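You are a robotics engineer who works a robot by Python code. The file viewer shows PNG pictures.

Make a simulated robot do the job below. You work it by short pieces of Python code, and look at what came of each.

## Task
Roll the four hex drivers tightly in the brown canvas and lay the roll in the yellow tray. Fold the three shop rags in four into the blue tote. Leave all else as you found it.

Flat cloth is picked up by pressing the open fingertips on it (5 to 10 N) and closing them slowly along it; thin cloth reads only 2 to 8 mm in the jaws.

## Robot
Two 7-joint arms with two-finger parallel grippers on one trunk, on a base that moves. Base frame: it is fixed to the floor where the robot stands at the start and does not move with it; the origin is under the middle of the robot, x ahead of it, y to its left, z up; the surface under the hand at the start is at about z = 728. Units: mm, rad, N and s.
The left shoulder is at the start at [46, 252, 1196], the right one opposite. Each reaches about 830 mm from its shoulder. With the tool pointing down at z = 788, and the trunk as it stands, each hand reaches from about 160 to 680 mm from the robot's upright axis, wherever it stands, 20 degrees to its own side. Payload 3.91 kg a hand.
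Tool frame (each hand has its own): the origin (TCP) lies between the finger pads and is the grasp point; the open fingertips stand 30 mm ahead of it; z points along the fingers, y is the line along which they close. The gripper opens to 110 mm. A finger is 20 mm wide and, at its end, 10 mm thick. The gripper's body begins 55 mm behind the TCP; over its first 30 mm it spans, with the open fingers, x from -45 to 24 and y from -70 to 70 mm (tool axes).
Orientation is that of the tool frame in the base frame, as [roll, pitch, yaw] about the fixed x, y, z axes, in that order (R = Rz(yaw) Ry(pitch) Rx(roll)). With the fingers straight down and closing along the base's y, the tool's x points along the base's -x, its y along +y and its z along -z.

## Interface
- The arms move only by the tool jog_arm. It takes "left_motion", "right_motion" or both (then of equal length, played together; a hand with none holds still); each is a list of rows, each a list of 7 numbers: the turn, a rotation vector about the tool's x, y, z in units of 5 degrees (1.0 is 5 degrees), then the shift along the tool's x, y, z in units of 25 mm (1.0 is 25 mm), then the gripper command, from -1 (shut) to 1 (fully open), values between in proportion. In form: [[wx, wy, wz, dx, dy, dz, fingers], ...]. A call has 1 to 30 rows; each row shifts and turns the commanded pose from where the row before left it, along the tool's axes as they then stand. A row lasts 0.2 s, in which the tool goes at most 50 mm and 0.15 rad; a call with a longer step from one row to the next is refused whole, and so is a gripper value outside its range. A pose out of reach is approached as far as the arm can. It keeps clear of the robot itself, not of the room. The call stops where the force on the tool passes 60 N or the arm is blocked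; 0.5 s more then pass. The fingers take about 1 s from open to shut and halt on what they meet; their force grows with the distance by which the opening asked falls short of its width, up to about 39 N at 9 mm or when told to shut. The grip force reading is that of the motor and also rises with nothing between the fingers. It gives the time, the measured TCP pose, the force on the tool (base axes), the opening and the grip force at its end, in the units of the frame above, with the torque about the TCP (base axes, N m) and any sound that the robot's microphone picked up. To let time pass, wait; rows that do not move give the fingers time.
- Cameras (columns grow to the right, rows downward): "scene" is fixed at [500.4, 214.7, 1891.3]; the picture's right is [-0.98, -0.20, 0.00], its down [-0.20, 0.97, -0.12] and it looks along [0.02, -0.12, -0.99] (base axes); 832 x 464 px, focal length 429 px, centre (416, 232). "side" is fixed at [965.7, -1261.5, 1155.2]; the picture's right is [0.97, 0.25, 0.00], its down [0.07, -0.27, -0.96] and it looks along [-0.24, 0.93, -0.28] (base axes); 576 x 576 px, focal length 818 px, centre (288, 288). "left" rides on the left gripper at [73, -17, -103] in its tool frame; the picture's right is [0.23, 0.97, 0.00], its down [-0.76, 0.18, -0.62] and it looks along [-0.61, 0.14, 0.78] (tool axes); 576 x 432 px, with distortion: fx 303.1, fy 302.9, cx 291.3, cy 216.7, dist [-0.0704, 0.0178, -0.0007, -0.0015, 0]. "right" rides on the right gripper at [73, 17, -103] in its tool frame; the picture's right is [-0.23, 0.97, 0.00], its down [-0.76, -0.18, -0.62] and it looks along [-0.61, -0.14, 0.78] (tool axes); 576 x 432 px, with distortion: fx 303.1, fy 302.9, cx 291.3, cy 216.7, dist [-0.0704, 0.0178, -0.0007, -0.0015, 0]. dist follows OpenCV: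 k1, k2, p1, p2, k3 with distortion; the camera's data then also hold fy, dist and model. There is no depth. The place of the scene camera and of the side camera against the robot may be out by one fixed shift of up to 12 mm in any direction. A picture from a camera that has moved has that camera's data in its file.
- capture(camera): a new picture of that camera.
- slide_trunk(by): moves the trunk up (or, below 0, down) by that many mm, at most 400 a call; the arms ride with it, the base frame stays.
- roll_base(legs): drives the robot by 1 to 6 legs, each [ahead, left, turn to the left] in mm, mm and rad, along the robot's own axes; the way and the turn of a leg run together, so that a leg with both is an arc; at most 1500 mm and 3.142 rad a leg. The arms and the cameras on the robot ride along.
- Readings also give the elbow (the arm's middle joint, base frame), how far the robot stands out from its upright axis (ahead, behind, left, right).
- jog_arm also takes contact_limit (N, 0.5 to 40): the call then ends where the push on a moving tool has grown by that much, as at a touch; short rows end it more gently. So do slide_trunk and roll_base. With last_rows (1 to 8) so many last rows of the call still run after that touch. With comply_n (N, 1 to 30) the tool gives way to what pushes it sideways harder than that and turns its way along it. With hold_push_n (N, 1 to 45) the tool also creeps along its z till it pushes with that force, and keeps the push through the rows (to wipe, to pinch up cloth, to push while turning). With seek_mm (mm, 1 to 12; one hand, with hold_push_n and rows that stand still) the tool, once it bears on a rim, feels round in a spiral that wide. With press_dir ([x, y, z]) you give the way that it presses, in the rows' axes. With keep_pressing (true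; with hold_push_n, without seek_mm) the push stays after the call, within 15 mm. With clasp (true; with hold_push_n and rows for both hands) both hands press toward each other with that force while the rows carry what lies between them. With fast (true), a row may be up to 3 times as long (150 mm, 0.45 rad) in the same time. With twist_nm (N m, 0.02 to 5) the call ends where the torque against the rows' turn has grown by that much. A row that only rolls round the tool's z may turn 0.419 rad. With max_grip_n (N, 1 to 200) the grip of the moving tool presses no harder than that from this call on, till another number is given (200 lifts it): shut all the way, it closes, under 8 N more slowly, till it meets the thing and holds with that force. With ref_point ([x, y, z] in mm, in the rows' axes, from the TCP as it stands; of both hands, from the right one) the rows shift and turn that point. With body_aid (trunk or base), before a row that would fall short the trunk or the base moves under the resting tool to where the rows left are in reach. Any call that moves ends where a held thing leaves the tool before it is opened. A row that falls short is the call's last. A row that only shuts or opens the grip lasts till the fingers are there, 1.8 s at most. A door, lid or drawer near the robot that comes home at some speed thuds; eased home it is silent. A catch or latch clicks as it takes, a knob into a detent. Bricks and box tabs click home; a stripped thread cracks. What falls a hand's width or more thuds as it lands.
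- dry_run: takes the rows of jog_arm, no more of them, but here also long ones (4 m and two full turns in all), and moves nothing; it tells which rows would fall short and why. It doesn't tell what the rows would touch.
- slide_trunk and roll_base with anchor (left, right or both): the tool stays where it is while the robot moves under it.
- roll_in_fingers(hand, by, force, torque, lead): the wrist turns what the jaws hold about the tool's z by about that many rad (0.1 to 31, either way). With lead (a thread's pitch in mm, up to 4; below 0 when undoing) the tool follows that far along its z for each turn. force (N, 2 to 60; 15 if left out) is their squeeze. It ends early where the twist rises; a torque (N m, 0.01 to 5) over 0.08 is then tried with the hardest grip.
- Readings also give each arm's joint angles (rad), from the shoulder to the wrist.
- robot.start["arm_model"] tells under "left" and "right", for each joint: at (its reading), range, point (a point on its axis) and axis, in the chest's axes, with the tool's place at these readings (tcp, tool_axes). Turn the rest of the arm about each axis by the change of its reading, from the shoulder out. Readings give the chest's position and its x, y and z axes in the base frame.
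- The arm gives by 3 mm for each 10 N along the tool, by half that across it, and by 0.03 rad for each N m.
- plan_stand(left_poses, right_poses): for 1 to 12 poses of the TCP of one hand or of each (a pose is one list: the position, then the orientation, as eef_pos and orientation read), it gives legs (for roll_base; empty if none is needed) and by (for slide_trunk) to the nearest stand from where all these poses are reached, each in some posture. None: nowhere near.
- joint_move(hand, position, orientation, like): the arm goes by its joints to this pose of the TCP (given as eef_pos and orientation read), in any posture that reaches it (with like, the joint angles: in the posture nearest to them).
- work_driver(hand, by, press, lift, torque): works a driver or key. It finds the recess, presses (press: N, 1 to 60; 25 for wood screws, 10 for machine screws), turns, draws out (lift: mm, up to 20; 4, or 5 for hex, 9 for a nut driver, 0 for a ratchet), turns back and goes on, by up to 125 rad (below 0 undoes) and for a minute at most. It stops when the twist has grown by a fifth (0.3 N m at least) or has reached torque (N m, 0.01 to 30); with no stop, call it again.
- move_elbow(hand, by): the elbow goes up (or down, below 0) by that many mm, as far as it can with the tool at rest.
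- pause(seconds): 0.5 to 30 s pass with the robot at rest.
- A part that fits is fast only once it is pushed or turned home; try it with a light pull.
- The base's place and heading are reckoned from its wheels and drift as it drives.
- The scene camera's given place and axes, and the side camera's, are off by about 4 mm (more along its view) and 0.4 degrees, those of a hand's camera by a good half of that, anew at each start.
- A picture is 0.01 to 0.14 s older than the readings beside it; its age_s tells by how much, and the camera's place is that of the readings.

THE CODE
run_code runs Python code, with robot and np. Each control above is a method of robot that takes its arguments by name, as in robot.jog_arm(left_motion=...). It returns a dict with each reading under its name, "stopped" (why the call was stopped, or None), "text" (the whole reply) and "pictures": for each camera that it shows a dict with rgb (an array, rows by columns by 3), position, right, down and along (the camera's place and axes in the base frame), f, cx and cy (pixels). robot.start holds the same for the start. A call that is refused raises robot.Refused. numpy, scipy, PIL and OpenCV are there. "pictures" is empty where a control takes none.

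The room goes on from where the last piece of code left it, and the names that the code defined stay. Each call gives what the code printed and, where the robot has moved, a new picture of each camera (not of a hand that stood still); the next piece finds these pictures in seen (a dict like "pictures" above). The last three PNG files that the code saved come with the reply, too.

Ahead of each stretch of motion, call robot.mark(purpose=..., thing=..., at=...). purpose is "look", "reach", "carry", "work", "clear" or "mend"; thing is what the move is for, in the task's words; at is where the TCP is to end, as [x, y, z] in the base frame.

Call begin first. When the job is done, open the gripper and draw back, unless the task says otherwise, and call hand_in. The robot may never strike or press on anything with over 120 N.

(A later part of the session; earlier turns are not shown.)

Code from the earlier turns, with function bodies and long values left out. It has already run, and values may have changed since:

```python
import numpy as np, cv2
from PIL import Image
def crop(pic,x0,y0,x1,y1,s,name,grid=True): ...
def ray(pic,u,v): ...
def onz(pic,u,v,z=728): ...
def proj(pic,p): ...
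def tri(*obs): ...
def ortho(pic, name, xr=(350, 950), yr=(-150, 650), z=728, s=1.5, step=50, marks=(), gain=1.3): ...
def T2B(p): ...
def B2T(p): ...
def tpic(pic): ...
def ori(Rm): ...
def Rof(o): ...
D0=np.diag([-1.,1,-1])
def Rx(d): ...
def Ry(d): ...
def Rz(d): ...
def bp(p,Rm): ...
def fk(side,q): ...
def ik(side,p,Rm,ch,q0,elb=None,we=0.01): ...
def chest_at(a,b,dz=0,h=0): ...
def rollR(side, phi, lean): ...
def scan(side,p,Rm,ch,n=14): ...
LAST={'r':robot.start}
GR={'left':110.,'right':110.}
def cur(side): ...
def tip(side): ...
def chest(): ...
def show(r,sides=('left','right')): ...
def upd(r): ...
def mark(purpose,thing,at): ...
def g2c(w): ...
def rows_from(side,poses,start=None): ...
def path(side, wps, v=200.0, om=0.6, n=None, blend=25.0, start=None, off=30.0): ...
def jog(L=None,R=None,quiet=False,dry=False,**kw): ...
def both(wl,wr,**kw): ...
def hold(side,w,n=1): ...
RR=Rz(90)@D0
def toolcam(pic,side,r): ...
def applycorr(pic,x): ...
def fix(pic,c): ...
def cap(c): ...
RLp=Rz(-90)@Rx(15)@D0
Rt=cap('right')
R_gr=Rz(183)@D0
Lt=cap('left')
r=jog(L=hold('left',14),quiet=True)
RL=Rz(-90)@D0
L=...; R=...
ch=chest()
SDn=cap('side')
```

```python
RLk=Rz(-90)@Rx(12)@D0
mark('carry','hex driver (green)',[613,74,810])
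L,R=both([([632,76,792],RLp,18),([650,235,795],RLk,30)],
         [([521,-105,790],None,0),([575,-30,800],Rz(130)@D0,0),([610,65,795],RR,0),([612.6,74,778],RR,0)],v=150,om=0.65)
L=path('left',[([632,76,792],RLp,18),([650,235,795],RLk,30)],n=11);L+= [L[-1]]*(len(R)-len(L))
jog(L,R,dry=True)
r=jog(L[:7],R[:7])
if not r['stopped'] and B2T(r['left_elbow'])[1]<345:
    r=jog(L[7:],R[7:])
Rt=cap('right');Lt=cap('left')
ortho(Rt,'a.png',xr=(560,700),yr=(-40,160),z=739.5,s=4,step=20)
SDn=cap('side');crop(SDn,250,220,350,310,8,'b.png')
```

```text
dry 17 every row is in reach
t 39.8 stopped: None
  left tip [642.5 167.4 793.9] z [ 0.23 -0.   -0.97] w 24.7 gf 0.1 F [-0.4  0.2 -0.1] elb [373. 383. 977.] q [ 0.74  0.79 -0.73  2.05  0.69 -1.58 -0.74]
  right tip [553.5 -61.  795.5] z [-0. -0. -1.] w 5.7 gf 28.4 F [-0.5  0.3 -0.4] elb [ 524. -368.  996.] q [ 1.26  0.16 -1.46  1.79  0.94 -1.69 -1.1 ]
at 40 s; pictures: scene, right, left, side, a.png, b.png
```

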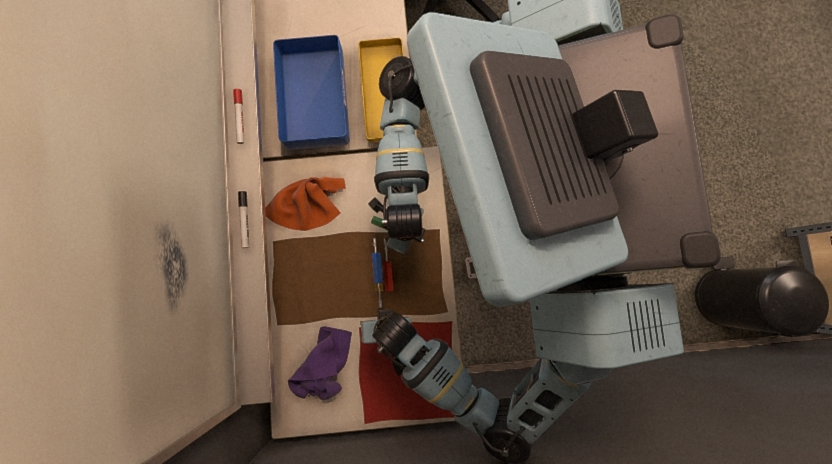

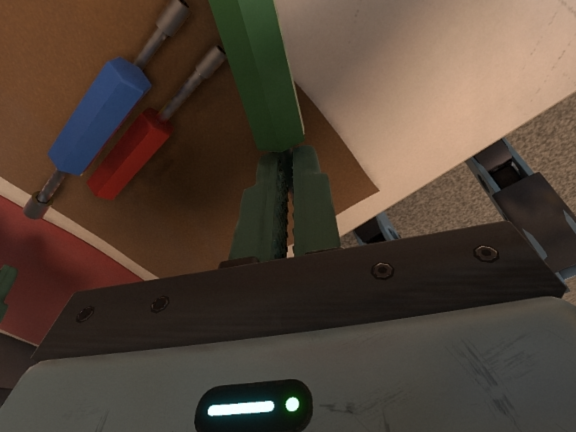

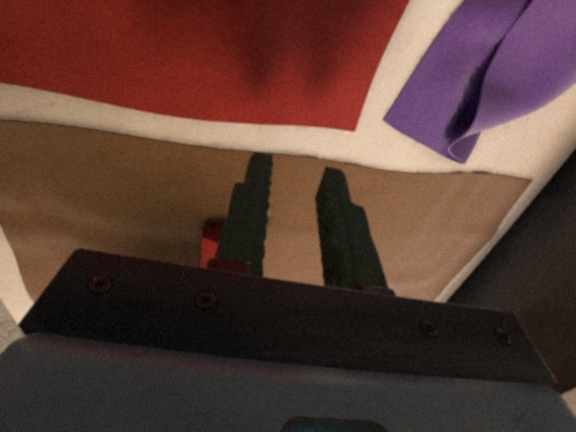

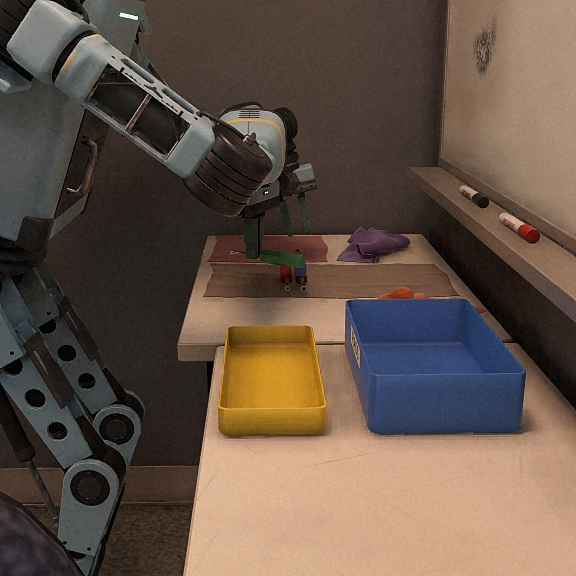

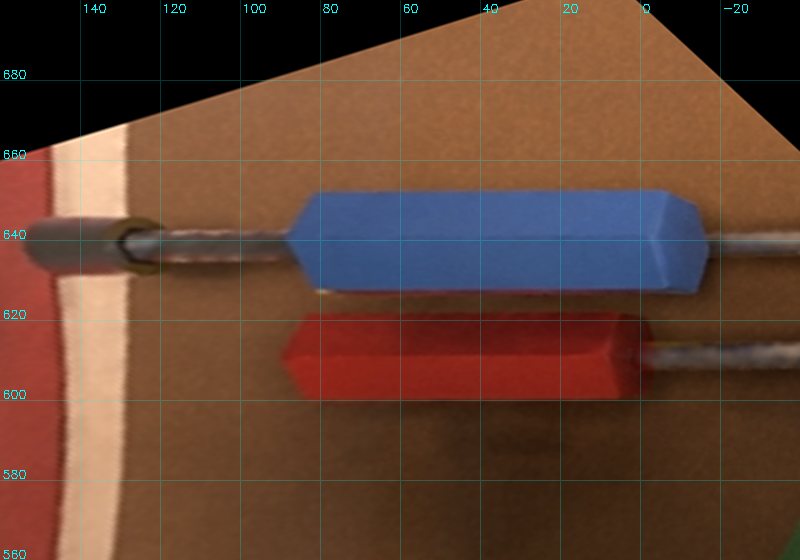

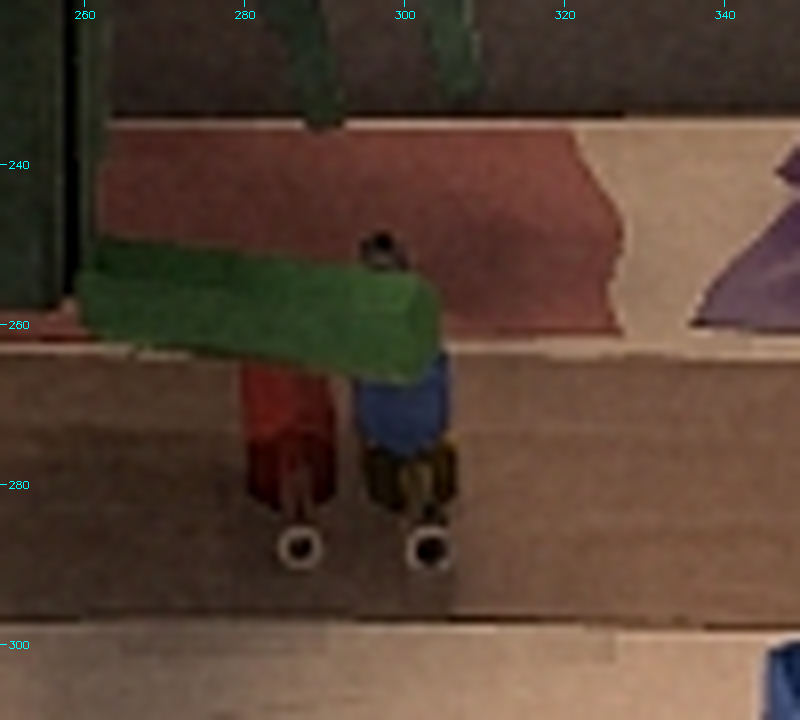

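```python
mark('clear','left arm (elbow from the wall)',cur('left')[0])
r=upd(robot.move_elbow(hand='left',by=-65));show(r)
def predict(side,P,step=2):
    ch=chest();q=np.array(LAST['r'][side+'_joint angles']);out=[]
    for x in P[::step]+[P[-1]]:
        q,e,pts=ik(side,x[0],x[1],ch,q);out.append((pts[3],e,q))
    E=np.array([o[0] for o in out]);print(side,'elbow b',E[:,1].round()[::max(1,len(E)//8)],'end',E[-1].round(),'max err',round(max(o[1] for o in out),1),'q',q.round(2))
    return E
L=path('left',[([660,235,790],RLk,30)],n=8)
R=path('right',[([585,-10,800],Rz(120)@D0,0),([609,65,797],RR,0),([611.5,74,778],RR,0)],v=150,om=0.65)
E=predict('left',L)
mark('carry','hex driver (green)',[612,74,808])
if E[:,1].max()<355: r=jog(L,R)
Rt=cap('right');Lt=cap('left')
ortho(Rt,'a.png',xr=(560,700),yr=(-80,160),z=739.5,s=4,step=20)
SDn=cap('side');crop(SDn,250,220,350,310,8,'b.png')
```

```text
t 40.9 stopped: None
  left tip [642.8 167.3 793.8] z [ 0.23 -0.   -0.97] w 24.7 gf 0.1 F [-0.4  0.7 -0.1] elb [340. 318. 914.] q [ 0.54  0.52 -0.38  2.05  0.48 -1.77 -1.01]
  right tip [553.1 -61.2 795.9] z [ 0. -0. -1.] w 5.7 gf 28.4 F [-0.1  0.5 -0.9] elb [ 524. -368.  996.] q [ 1.26  0.16 -1.46  1.79  0.94 -1.7  -1.1 ]
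left elbow b [320. 330. 338. 346. 348.] end [337. 348. 932.] max err 0.0 q [ 0.53  0.62 -0.27  1.94  0.59 -1.7  -1.14]
t 44.0 stopped: None
  left tip [660.3 234.8 790.9] z [ 0.21 -0.   -0.98] w 30.7 gf 0.0 F [-0.2  0.8 -0.2] elb [336. 348. 931.] q [ 0.53  0.62 -0.27  1.95  0.59 -1.7  -1.14]
  right tip [612.   73.6 778.8] z [ 0.01 -0.   -1.  ] w 5.7 gf 28.1 F [-0.3  0.1 -0.6] elb [ 521. -219. 1033.] q [ 1.36 -0.29 -1.5   1.07  0.98 -1.51 -0.21]
at 44 s; pictures: scene, right, left, side, a.png, b.png
```

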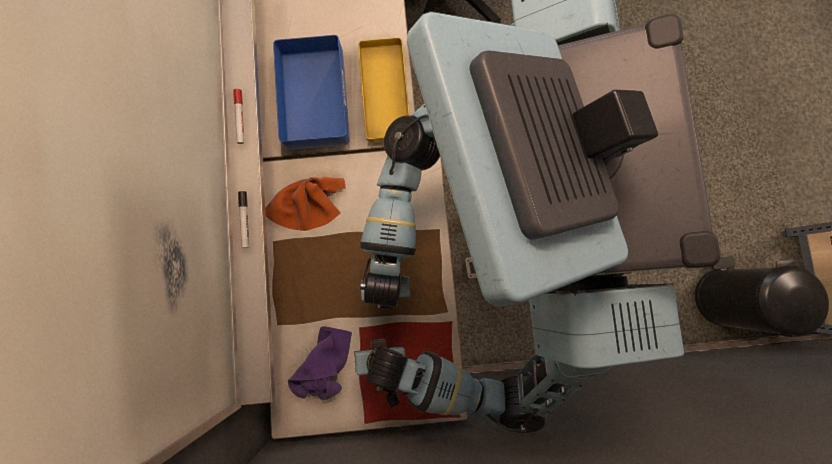

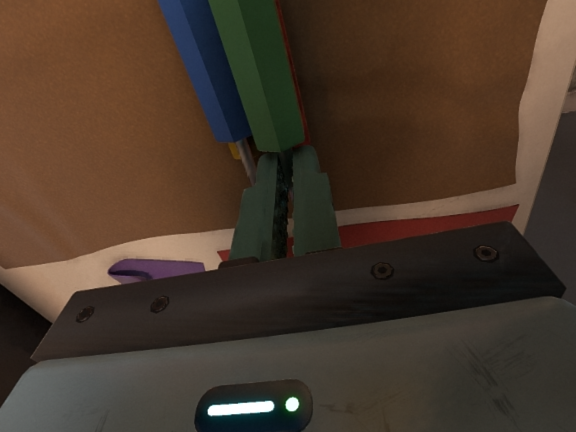

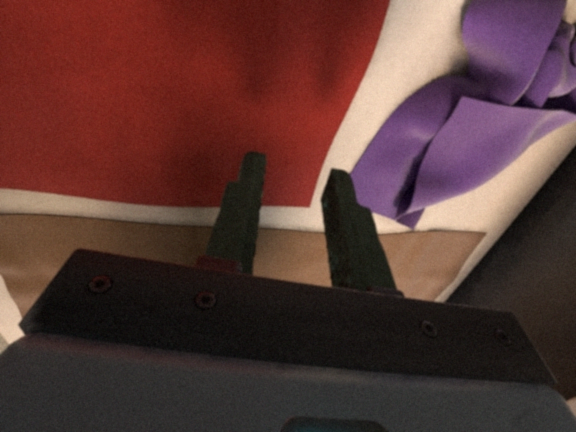

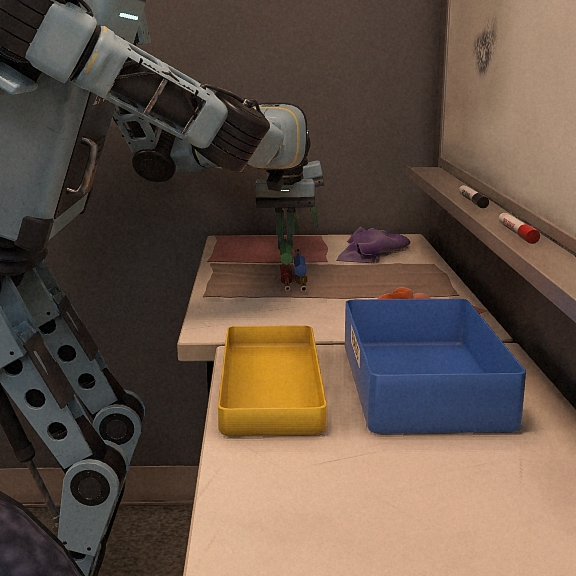

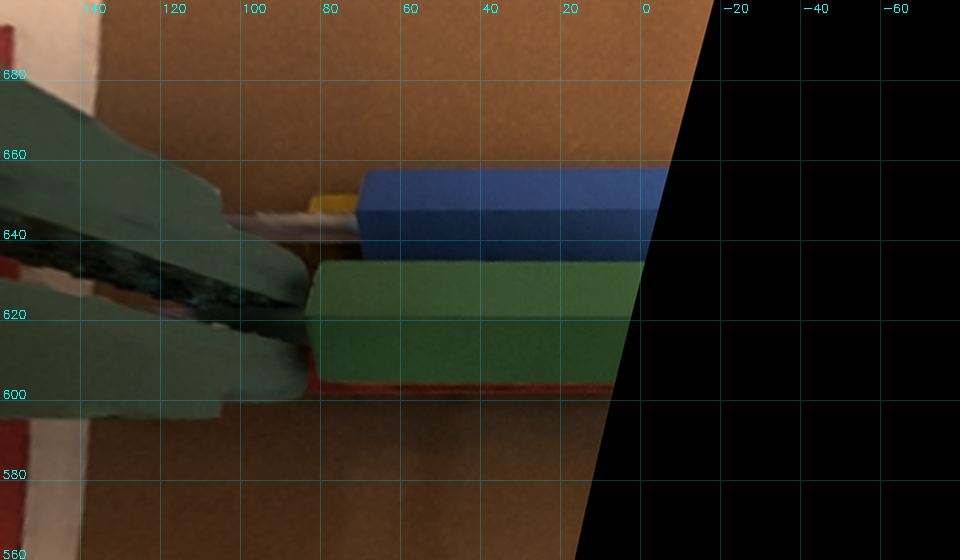

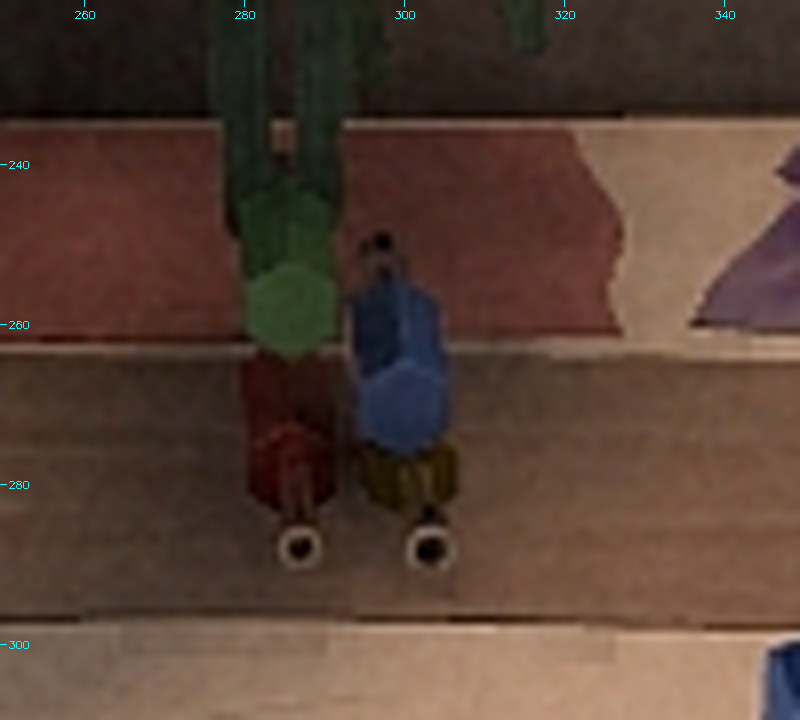

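```python
mark('carry','hex driver (green)',[612,74,785])
r=jog(R=path('right',[([612,74,762],RR,0)],v=30),quiet=True)
r=jog(R=path('right',[([612,74,752.5],RR,0)],v=12),contact_limit=2)
SDn=cap('side');crop(SDn,250,220,350,310,8,'b.png')
```

```text
t 46.9 stopped: stopped in row 5 (right hand): the force on the tool changed by as much as was asked; the commanded pose now lies on the row's line, as far along as the tool got
  right tip [611.9  74.1 754.9] z [-0. -0. -1.] w 5.7 gf 28.4 F [-0.2  0.2  0.1] elb [ 513. -213. 1025.] q [ 1.32 -0.31 -1.51  0.99  0.96 -1.46 -0.25]
at 47 s; pictures: scene, right, side, b.png
```

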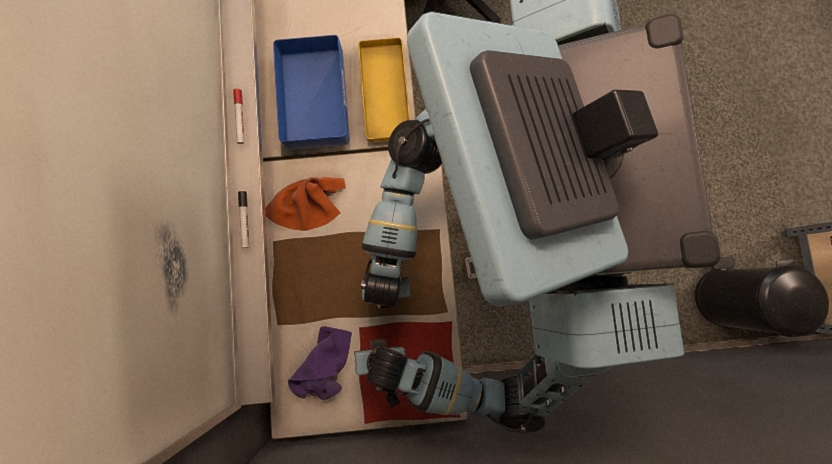

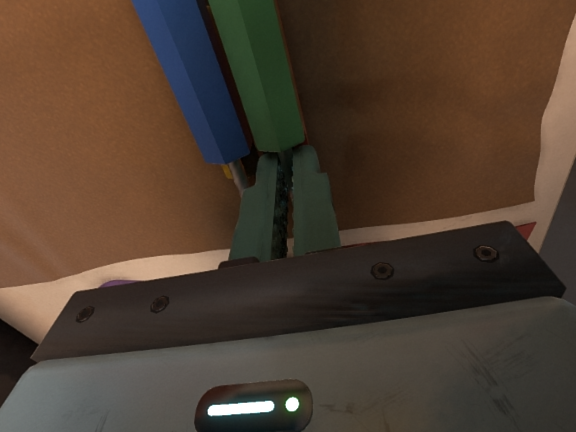

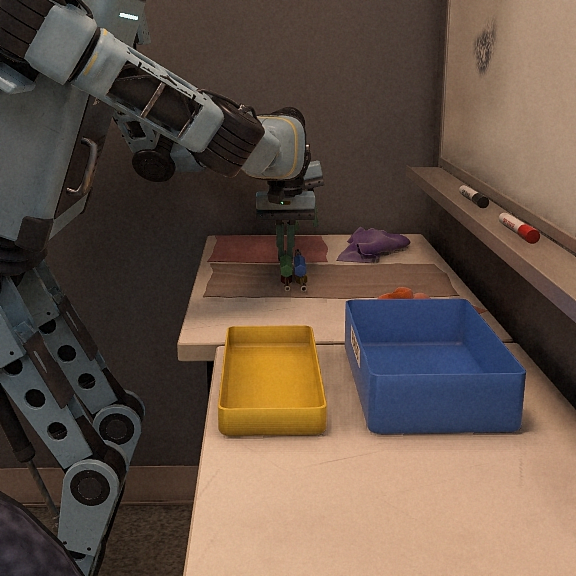

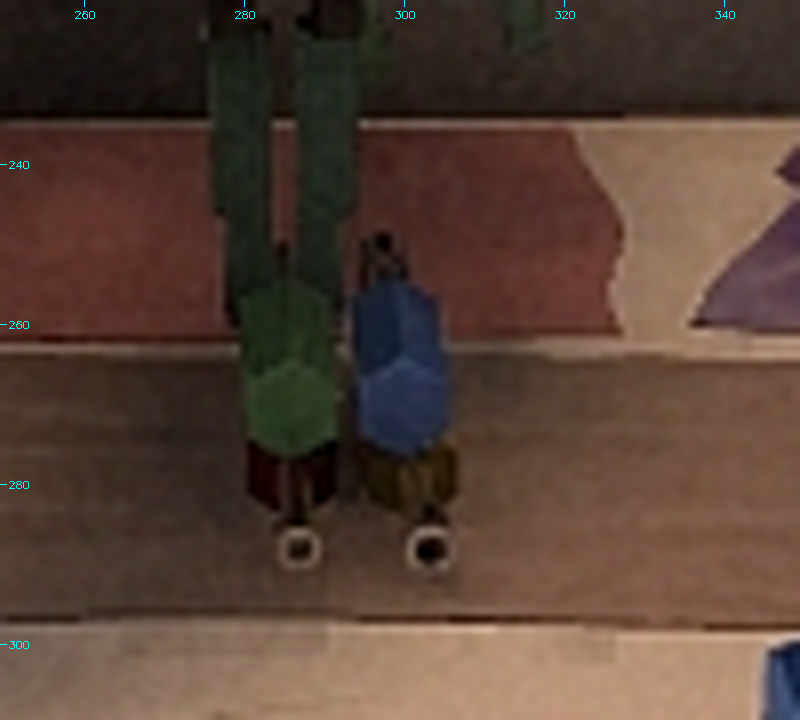

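```python
mark('clear','hex driver (green)',[612,74,820])
r=jog(R=hold('right',14),quiet=True)
L,R=both([([560,180,790],Rz(-90)@Rx(5)@D0,26),([490,110,770],RL,25),([488,104,752],RL,25)],
         [([612,74,792],RR,18),([500,-35,790],RR,25),([486,-40,752],RR,25)],v=140)
predict('left',L);predict('right',R)
jog(L,R,dry=True)
# rolling poses, reach test only
def gp(side,phi,a=590,z=780,s=16,lean=30,d=12,w=70):
    Rm=rollR(side,phi,lean);c=np.array([a,31+(s if side=='left' else -s),z])
    return (c-(30-d)*Rm[:,2],Rm,w)
for lean in (25,30,35):
    Lq=[L[-1],gp('left',-45,lean=lean)]+[gp('left',p,lean=lean) for p in (-20,0,20,45)]
    Rq=[R[-1],gp('right',45,lean=lean)]+[gp('right',p,lean=lean) for p in (20,0,-20,-45)]
    jog(Lq,Rq,dry=True)
predict('left',Lq,1);predict('right',Rq,1)
```

```text
left elbow b [347. 344. 336. 319. 301. 298.] end [262. 298. 892.] max err 0.0 q [ 0.28  0.47 -0.53  2.26  0.39 -1.92 -0.82]
right elbow b [-218. -247. -290. -327. -347. -348.] end [ 507. -348.  975.] max err 0.0 q [ 1.2   0.1  -1.62  1.82  0.84 -1.63  0.14]
dry 10 every row is in reach
dry 6 every row is in reach
dry 6 every row is in reach
dry 6 every row is in reach
left elbow b [297. 347. 348. 333. 310. 272. 272.] end [422. 272. 928.] max err 0.0 q [ 0.82  0.39 -0.57  1.33  1.47 -1.88 -0.76]
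right elbow b [-348. -313. -358. -381. -394. -400. -400.] end [ 380. -400.  891.] max err 0.0 q [ 0.7   0.26 -1.28  1.84 -0.15 -0.89 -0.34]
at 47 s; pictures: scene, right, side
```

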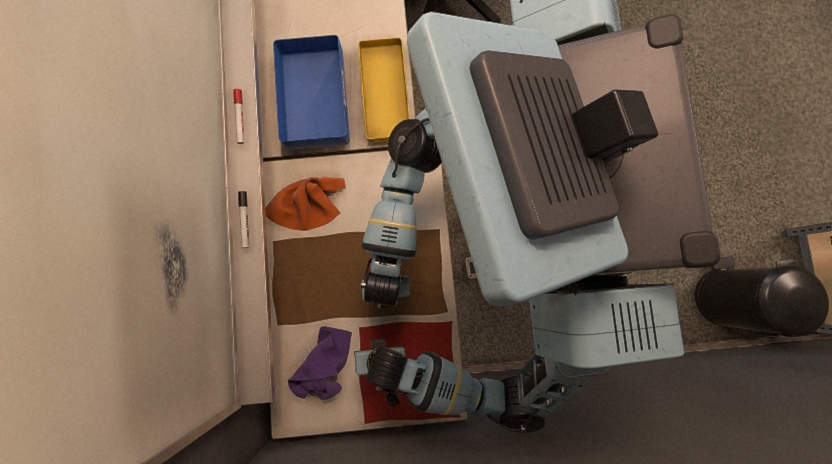

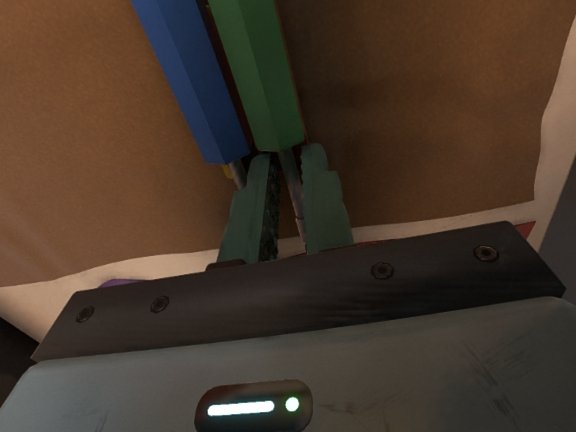

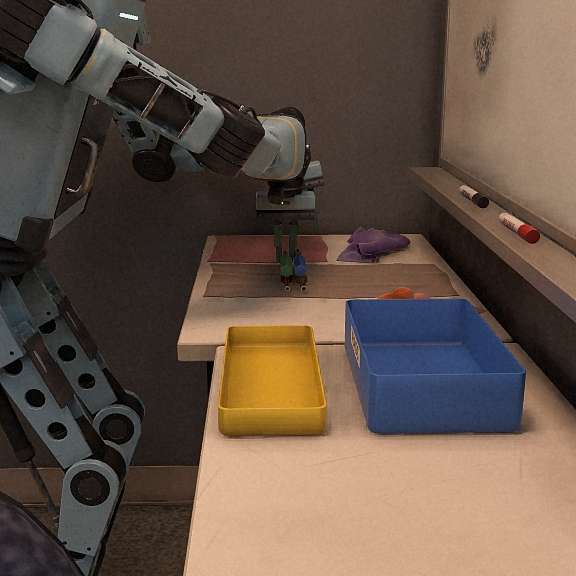

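```python
mark('reach','brown canvas (near edge)',[486,-40,780])
L,R=both([([560,180,790],Rz(-90)@Rx(5)@D0,26),([492,110,772],RL,25),([488,104,748],RL,25)],
         [([612,74,800],RR,18),([500,-35,790],RR,25),([486,-40,748],RR,25)],v=130,blend=16)
r=jog(L,R)
Rt=cap('right');Lt=cap('left')
a=ortho(Rt,'a.png',xr=(420,560),yr=(-110,50),z=729,s=4,step=20)
b=ortho(Lt,'b.png',xr=(420,560),yr=(20,180),z=729,s=4,step=20)
```

```text
t 50.1 stopped: None
  left tip [487.8 104.  747.7] z [-0. -0. -1.] w 24.7 gf 0.0 F [ 0.2  0.6 -0.3] elb [292. 338. 916.] q [ 0.39  0.62 -0.7   2.25  0.51 -1.82 -0.65]
  right tip [485.6 -40.3 748.4] z [-0.  0. -1.] w 24.7 gf 0.1 F [-0.4  0.5  0.2] elb [ 503. -349.  971.] q [ 1.18  0.11 -1.61  1.81  0.83 -1.63  0.13]
at 50 s; pictures: scene, right, left, side, a.png, b.png
```

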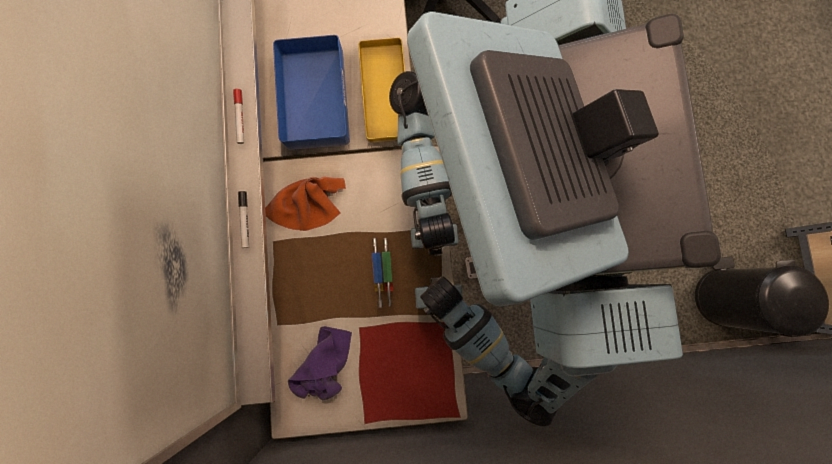

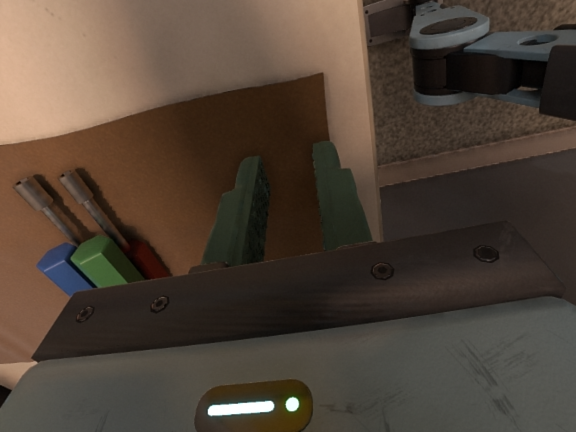

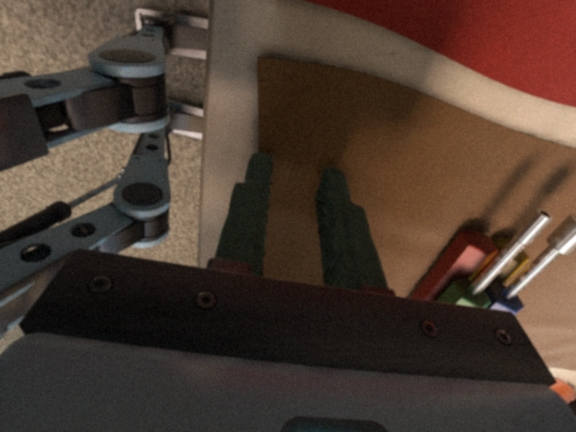

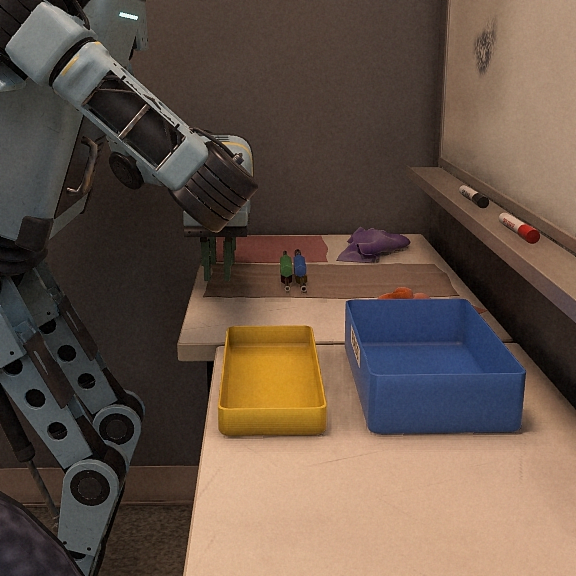

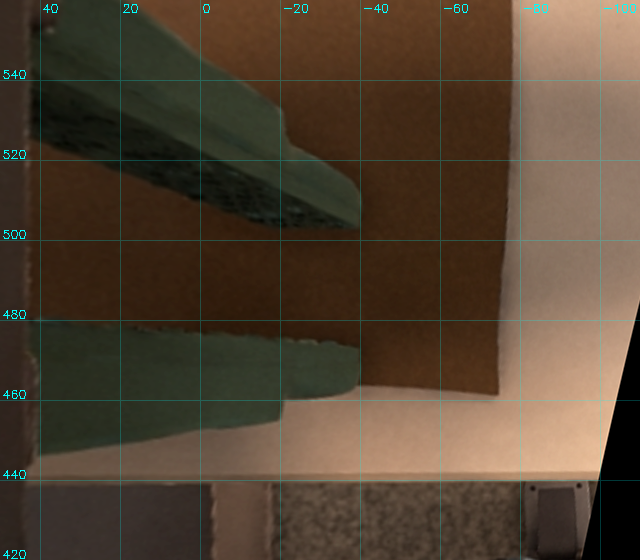

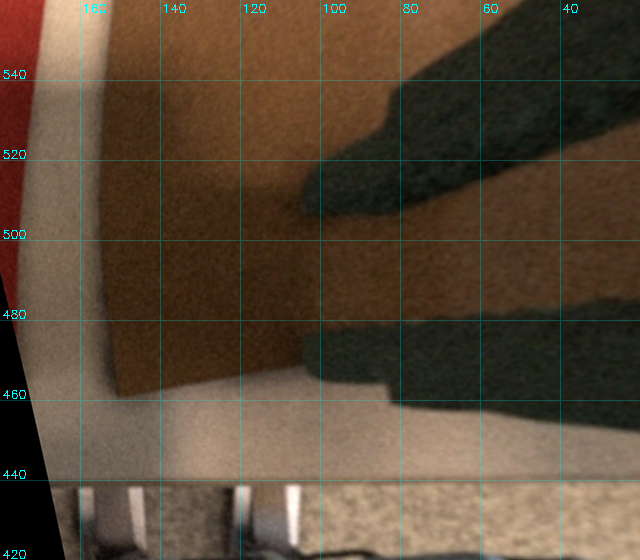

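```python
L,R=both([([488.5,109,733],RL,25)],[([486,-40,733],RR,25)],v=40)
r=jog(L,R,quiet=True)
mark('work','brown canvas (pinch near edge)',[496,-40,759])
r=jog(hold('left',25,6),hold('right',25,6),hold_push_n=7,max_grip_n=200)
print(r['text'][:300])
```

```text
t 52.4 stopped: None
  left tip [488.6 109.4 732.8] z [-0.    0.01 -1.  ] w 24.7 gf 0.1 F [0.1 0.8 6.4] elb [289. 340. 917.] q [ 0.38  0.63 -0.7   2.21  0.5  -1.78 -0.66]
  right tip [486.6 -40.6 727.4] z [-0.01  0.   -1.  ] w 24.7 gf 0.0 F [ 0.6 -0.5  5.7] elb [ 500. -348.  968.] q [ 1.17  0.1  -1.65  1.76  0.82 -1.57  0.11]
t: 52.4
left_eef_pos: [439.6, 239.7, 762.8]
left_orientation: [-3.14, -0.006, 1.852]
left_ft_force: [-0.1, 0.8, 6.4]
left_mean force: [0.06, 0.57, 6.52]
left_torque: [-0.08, 0.05, 0.0]
left_gripper_width: 24.7
left_finger_force: 0.1
left_joint angles: [0.377, 0.628, -0.702, 2.213, 0.496, -1.777, -0.
at 52 s; pictures: scene, right, left, side
```

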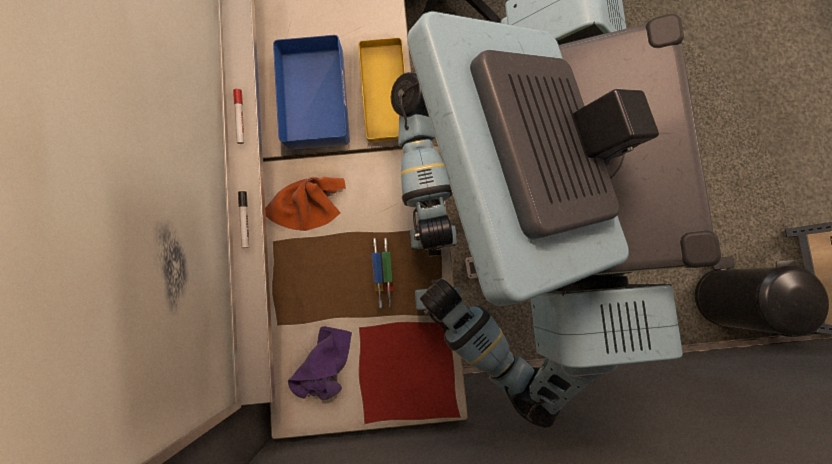

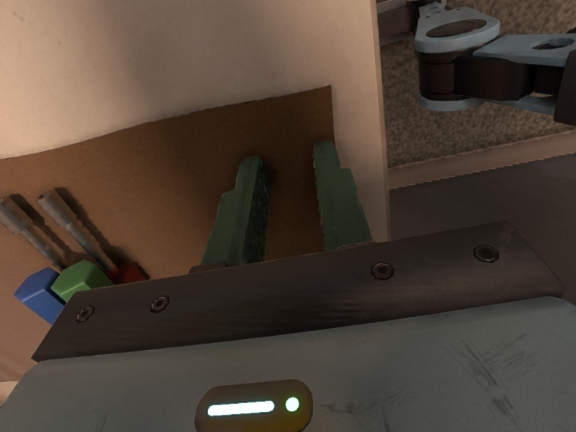

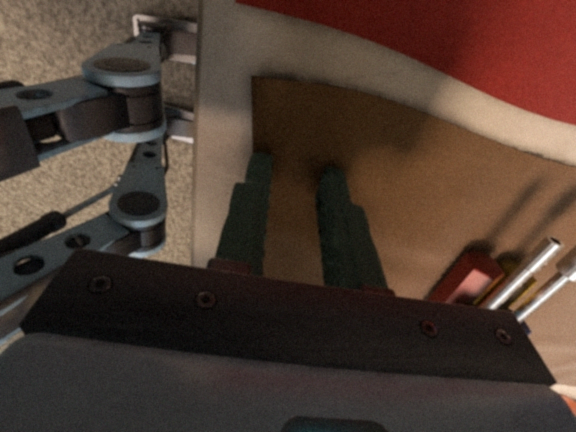

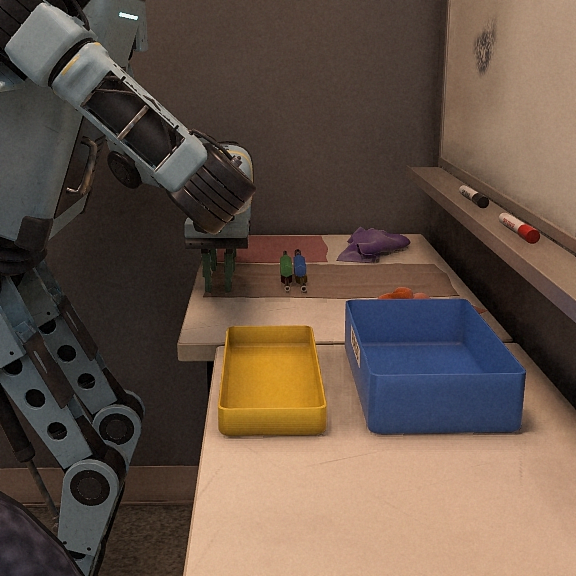

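```python
def pinch_rows(side,ws,shift):
    p,Rm=cur(side);w0=GR[side];out=[]
    for w in ws: out.append((p+np.array(shift,float)*(w0-w)/w0,Rm,w))
    return out
ws=[21,17,13,0,0,0]
r=jog(pinch_rows('left',ws,[9,0,0]),pinch_rows('right',ws,[9,0,0]),hold_push_n=7)
```

```text
t 53.8 stopped: None
  left tip [496.8 108.6 732.8] z [ 0. -0. -1.] w 1.0 gf 39.1 F [-1.5  0.   7.2] elb [293. 338. 917.] q [ 0.4   0.62 -0.7   2.19  0.51 -1.77 -0.68]
  right tip [494.4 -38.8 727.5] z [-0.01 -0.   -1.  ] w 1.6 gf 39.3 F [-1.6  1.3  5.3] elb [ 503. -346.  970.] q [ 1.18  0.1  -1.64  1.73  0.83 -1.56  0.09]
at 54 s; pictures: scene, right, left, side
```

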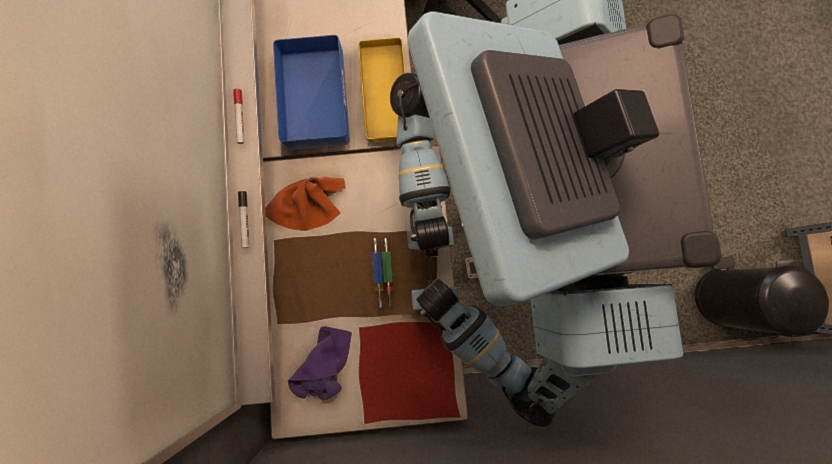

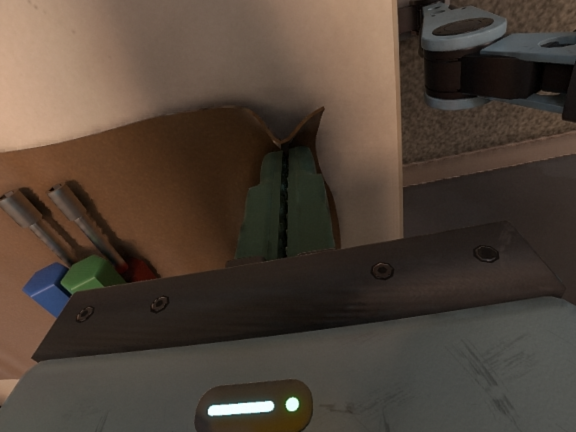

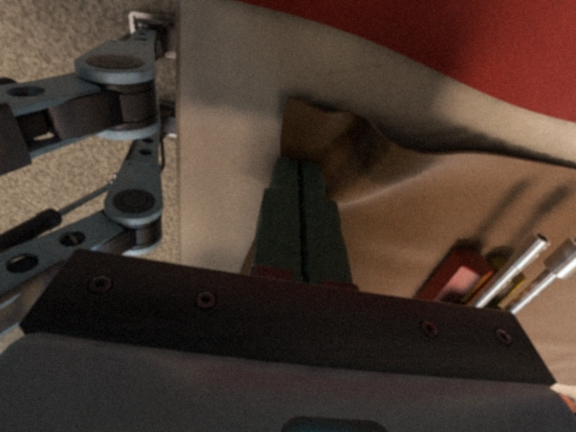

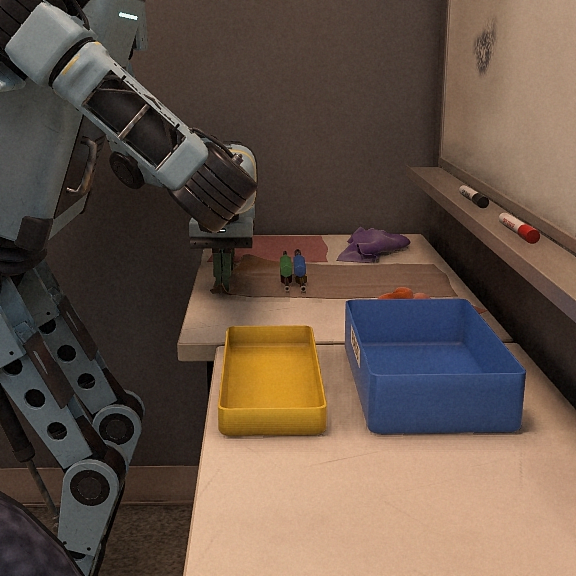

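```python
def hz(pic,x0=160,y0=40,x1=440,y1=280,s=3,g=1.8):
    return np.clip(cv2.resize(pic['rgb'][y0:y1,x0:x1],None,fx=s,fy=s,interpolation=cv2.INTER_CUBIC).astype(float)*g,0,255).astype(np.uint8)
def hands(name='a.png',**kw):
    Image.fromarray(np.hstack([hz(cap('left'),**kw),hz(cap('right'),**kw)])).save(name)
hands('a.png')
mark('work','brown canvas (fold end over drivers)',[505,-39,790])
L,R=both([([508,109,762],RL,0)],[([505,-39,757],RR,0)],v=50)
r=jog(L,R)
hands('b.png')
def sidez(name='c.png',box=(170,190,400,320),s=5,g=1.4):
    q=cap('side');q['rgb']=np.clip(q['rgb']*g,0,255).astype(np.uint8);crop(q,*box,s,name)
sidez()
```

```text
t 55.3 stopped: None
  left tip [509.  109.7 760.3] z [ 0. -0. -1.] w 1.0 gf 39.4 F [ 0.2 -1.  -0.3] elb [309. 337. 918.] q [ 0.45  0.61 -0.67  2.23  0.56 -1.86 -0.67]
  right tip [506.1 -39.9 754.3] z [ 0.01 -0.   -1.  ] w 1.6 gf 38.6 F [-0.1  1.9 -0.2] elb [ 512. -348.  981.] q [ 1.22  0.1  -1.6   1.78  0.86 -1.61  0.09]
at 55 s; pictures: scene, right, left, side, a.png, b.png, c.png
```

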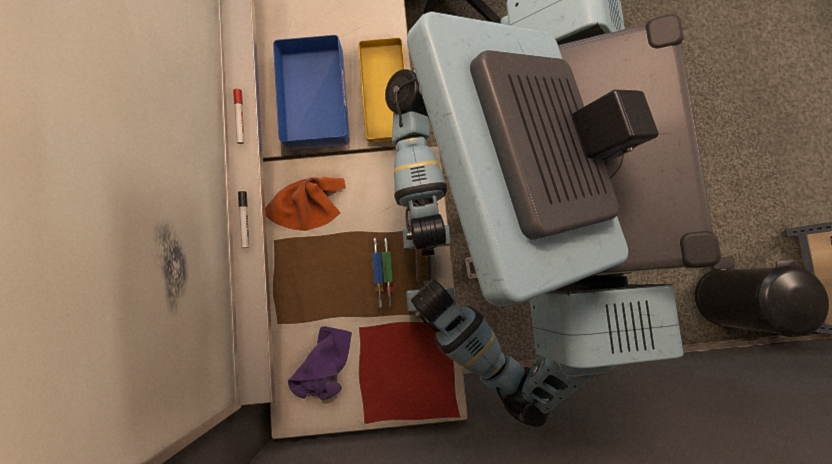

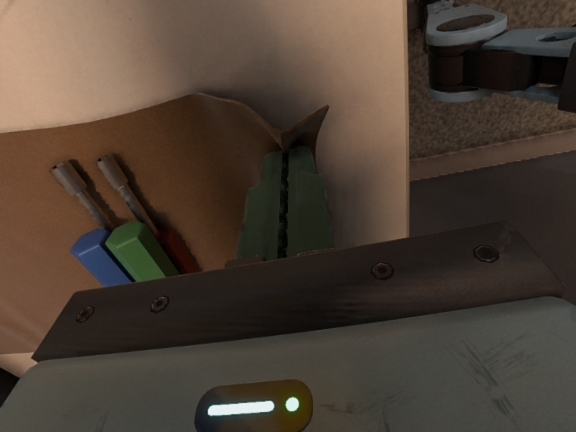

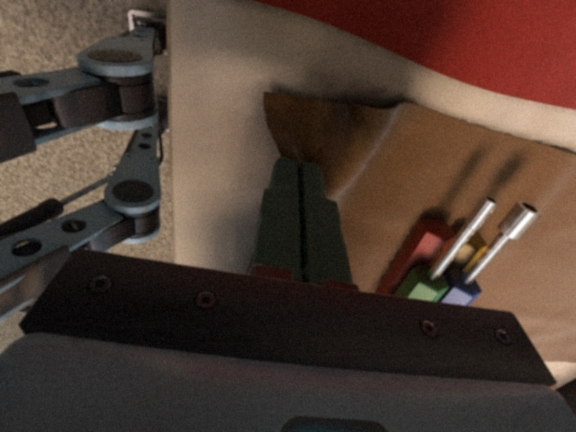

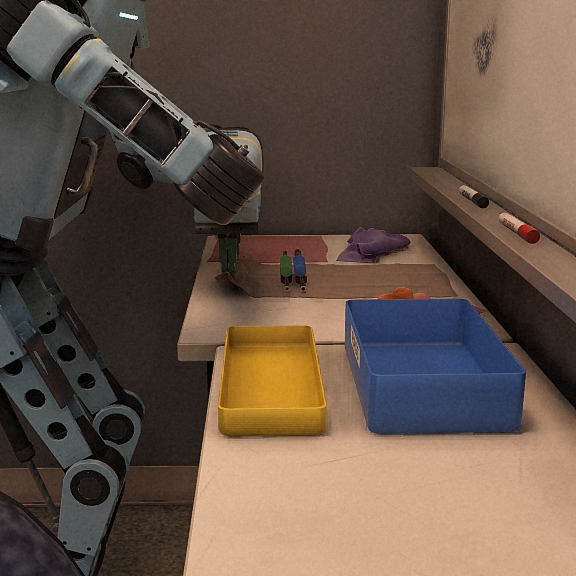

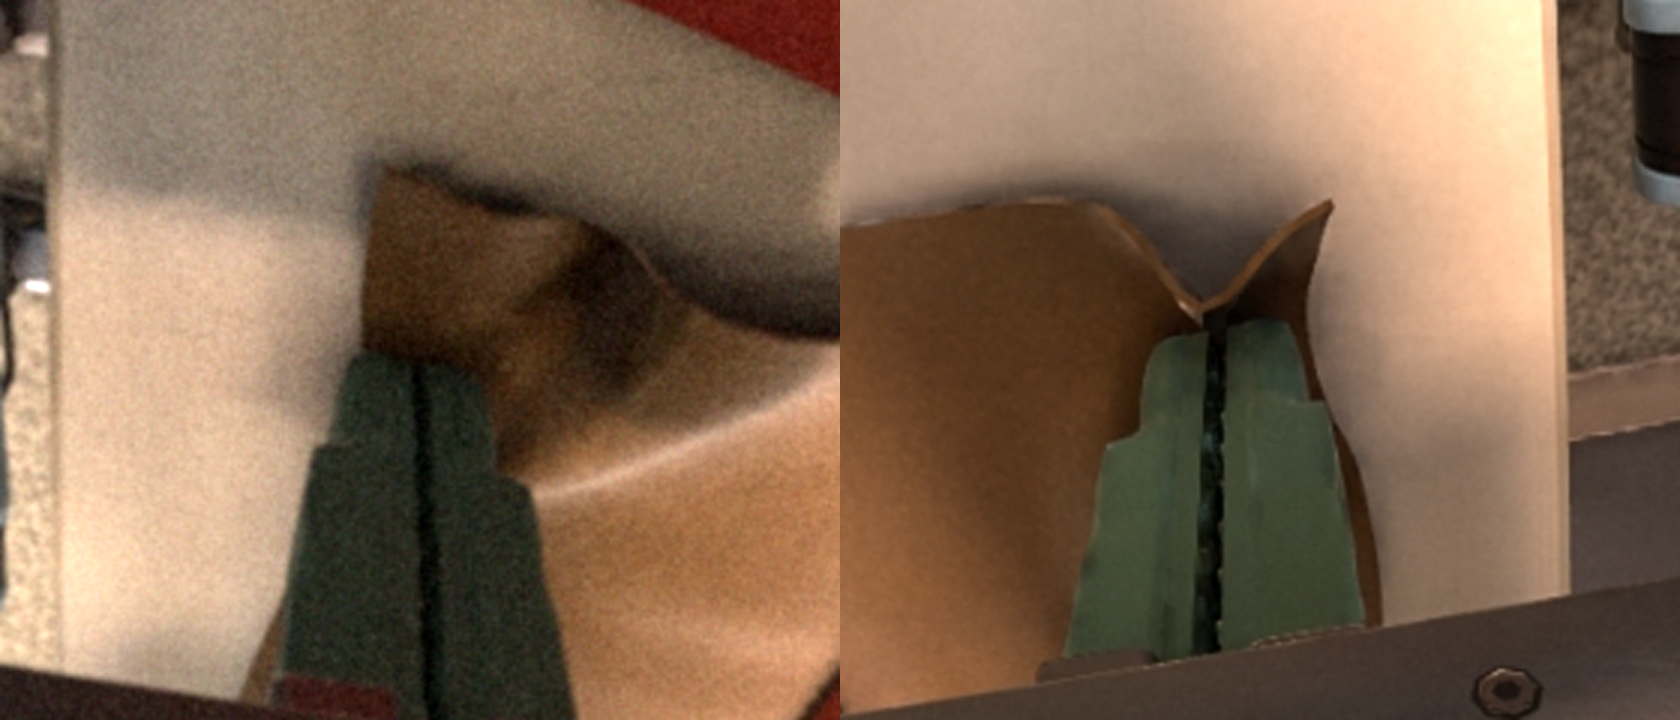

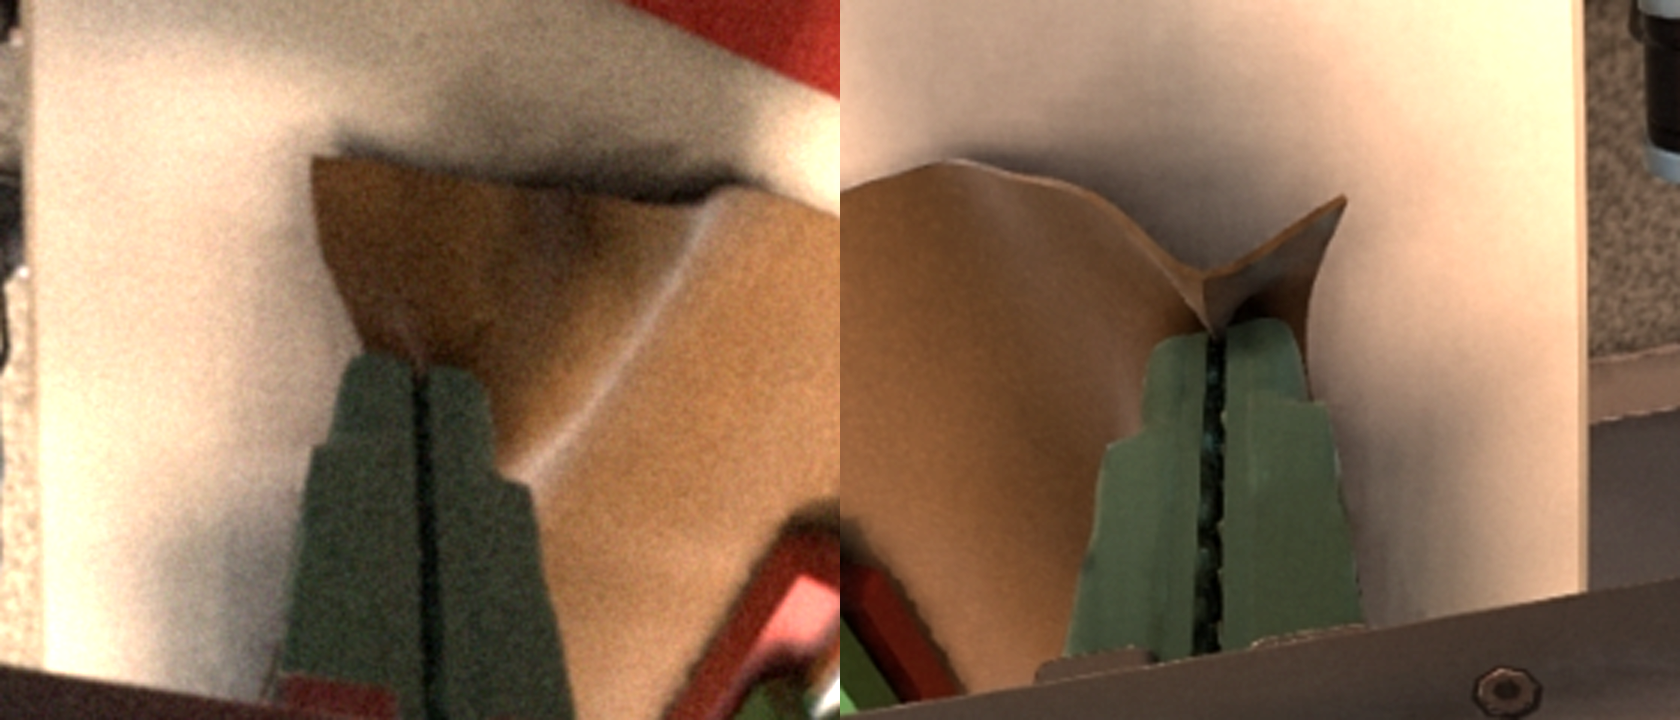

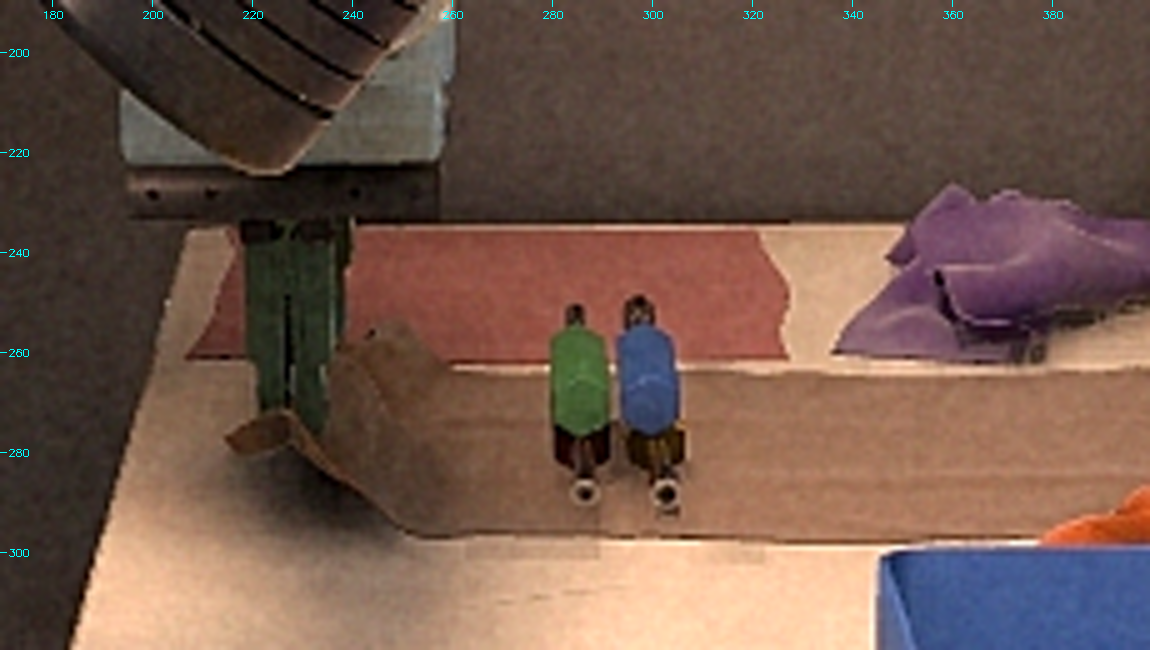

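```python
arc=[(530,795,0),(570,825,5),(610,832,15),(648,814,27),(666,786,37)]
L,R=both([([a+2.7,107,z+5],Ry(f)@RL,0) for a,z,f in arc],[([a,-39,z],Ry(f)@RR,0) for a,z,f in arc],v=75,om=0.4,blend=12)
E=predict('left',L);predict('right',R)
d=jog(L,R,dry=True)
if E[:,1].max()<360 and 'every row' in d['text']:
    r=jog(L,R)
    sidez('c.png',box=(220,190,380,320),s=6)
```

```text
left elbow b [335. 329. 335. 339. 334. 323. 303. 275. 245. 245.] end [ 532.  245. 1026.] max err 0.0 q [ 1.32  0.34 -1.12  0.98  1.34 -1.98 -0.96]
right elbow b [-348. -348. -347. -344. -336. -319. -290. -236. -195. -195.] end [ 532. -195. 1078.] max err 15.2 q [ 1.51 -0.37 -1.57  0.22  1.7  -1.72 -0.97]
dry 17 right hand would fall short: row 16, 17 (row 16: the arm would meet the robot's body; short by 8.0 mm and 0.035 rad; the last pose is in reach with the trunk moved by -150.0 mm; with body_aid the robot looks for a place from which the rows are in reach)
at 55 s; pictures: scene, side
```

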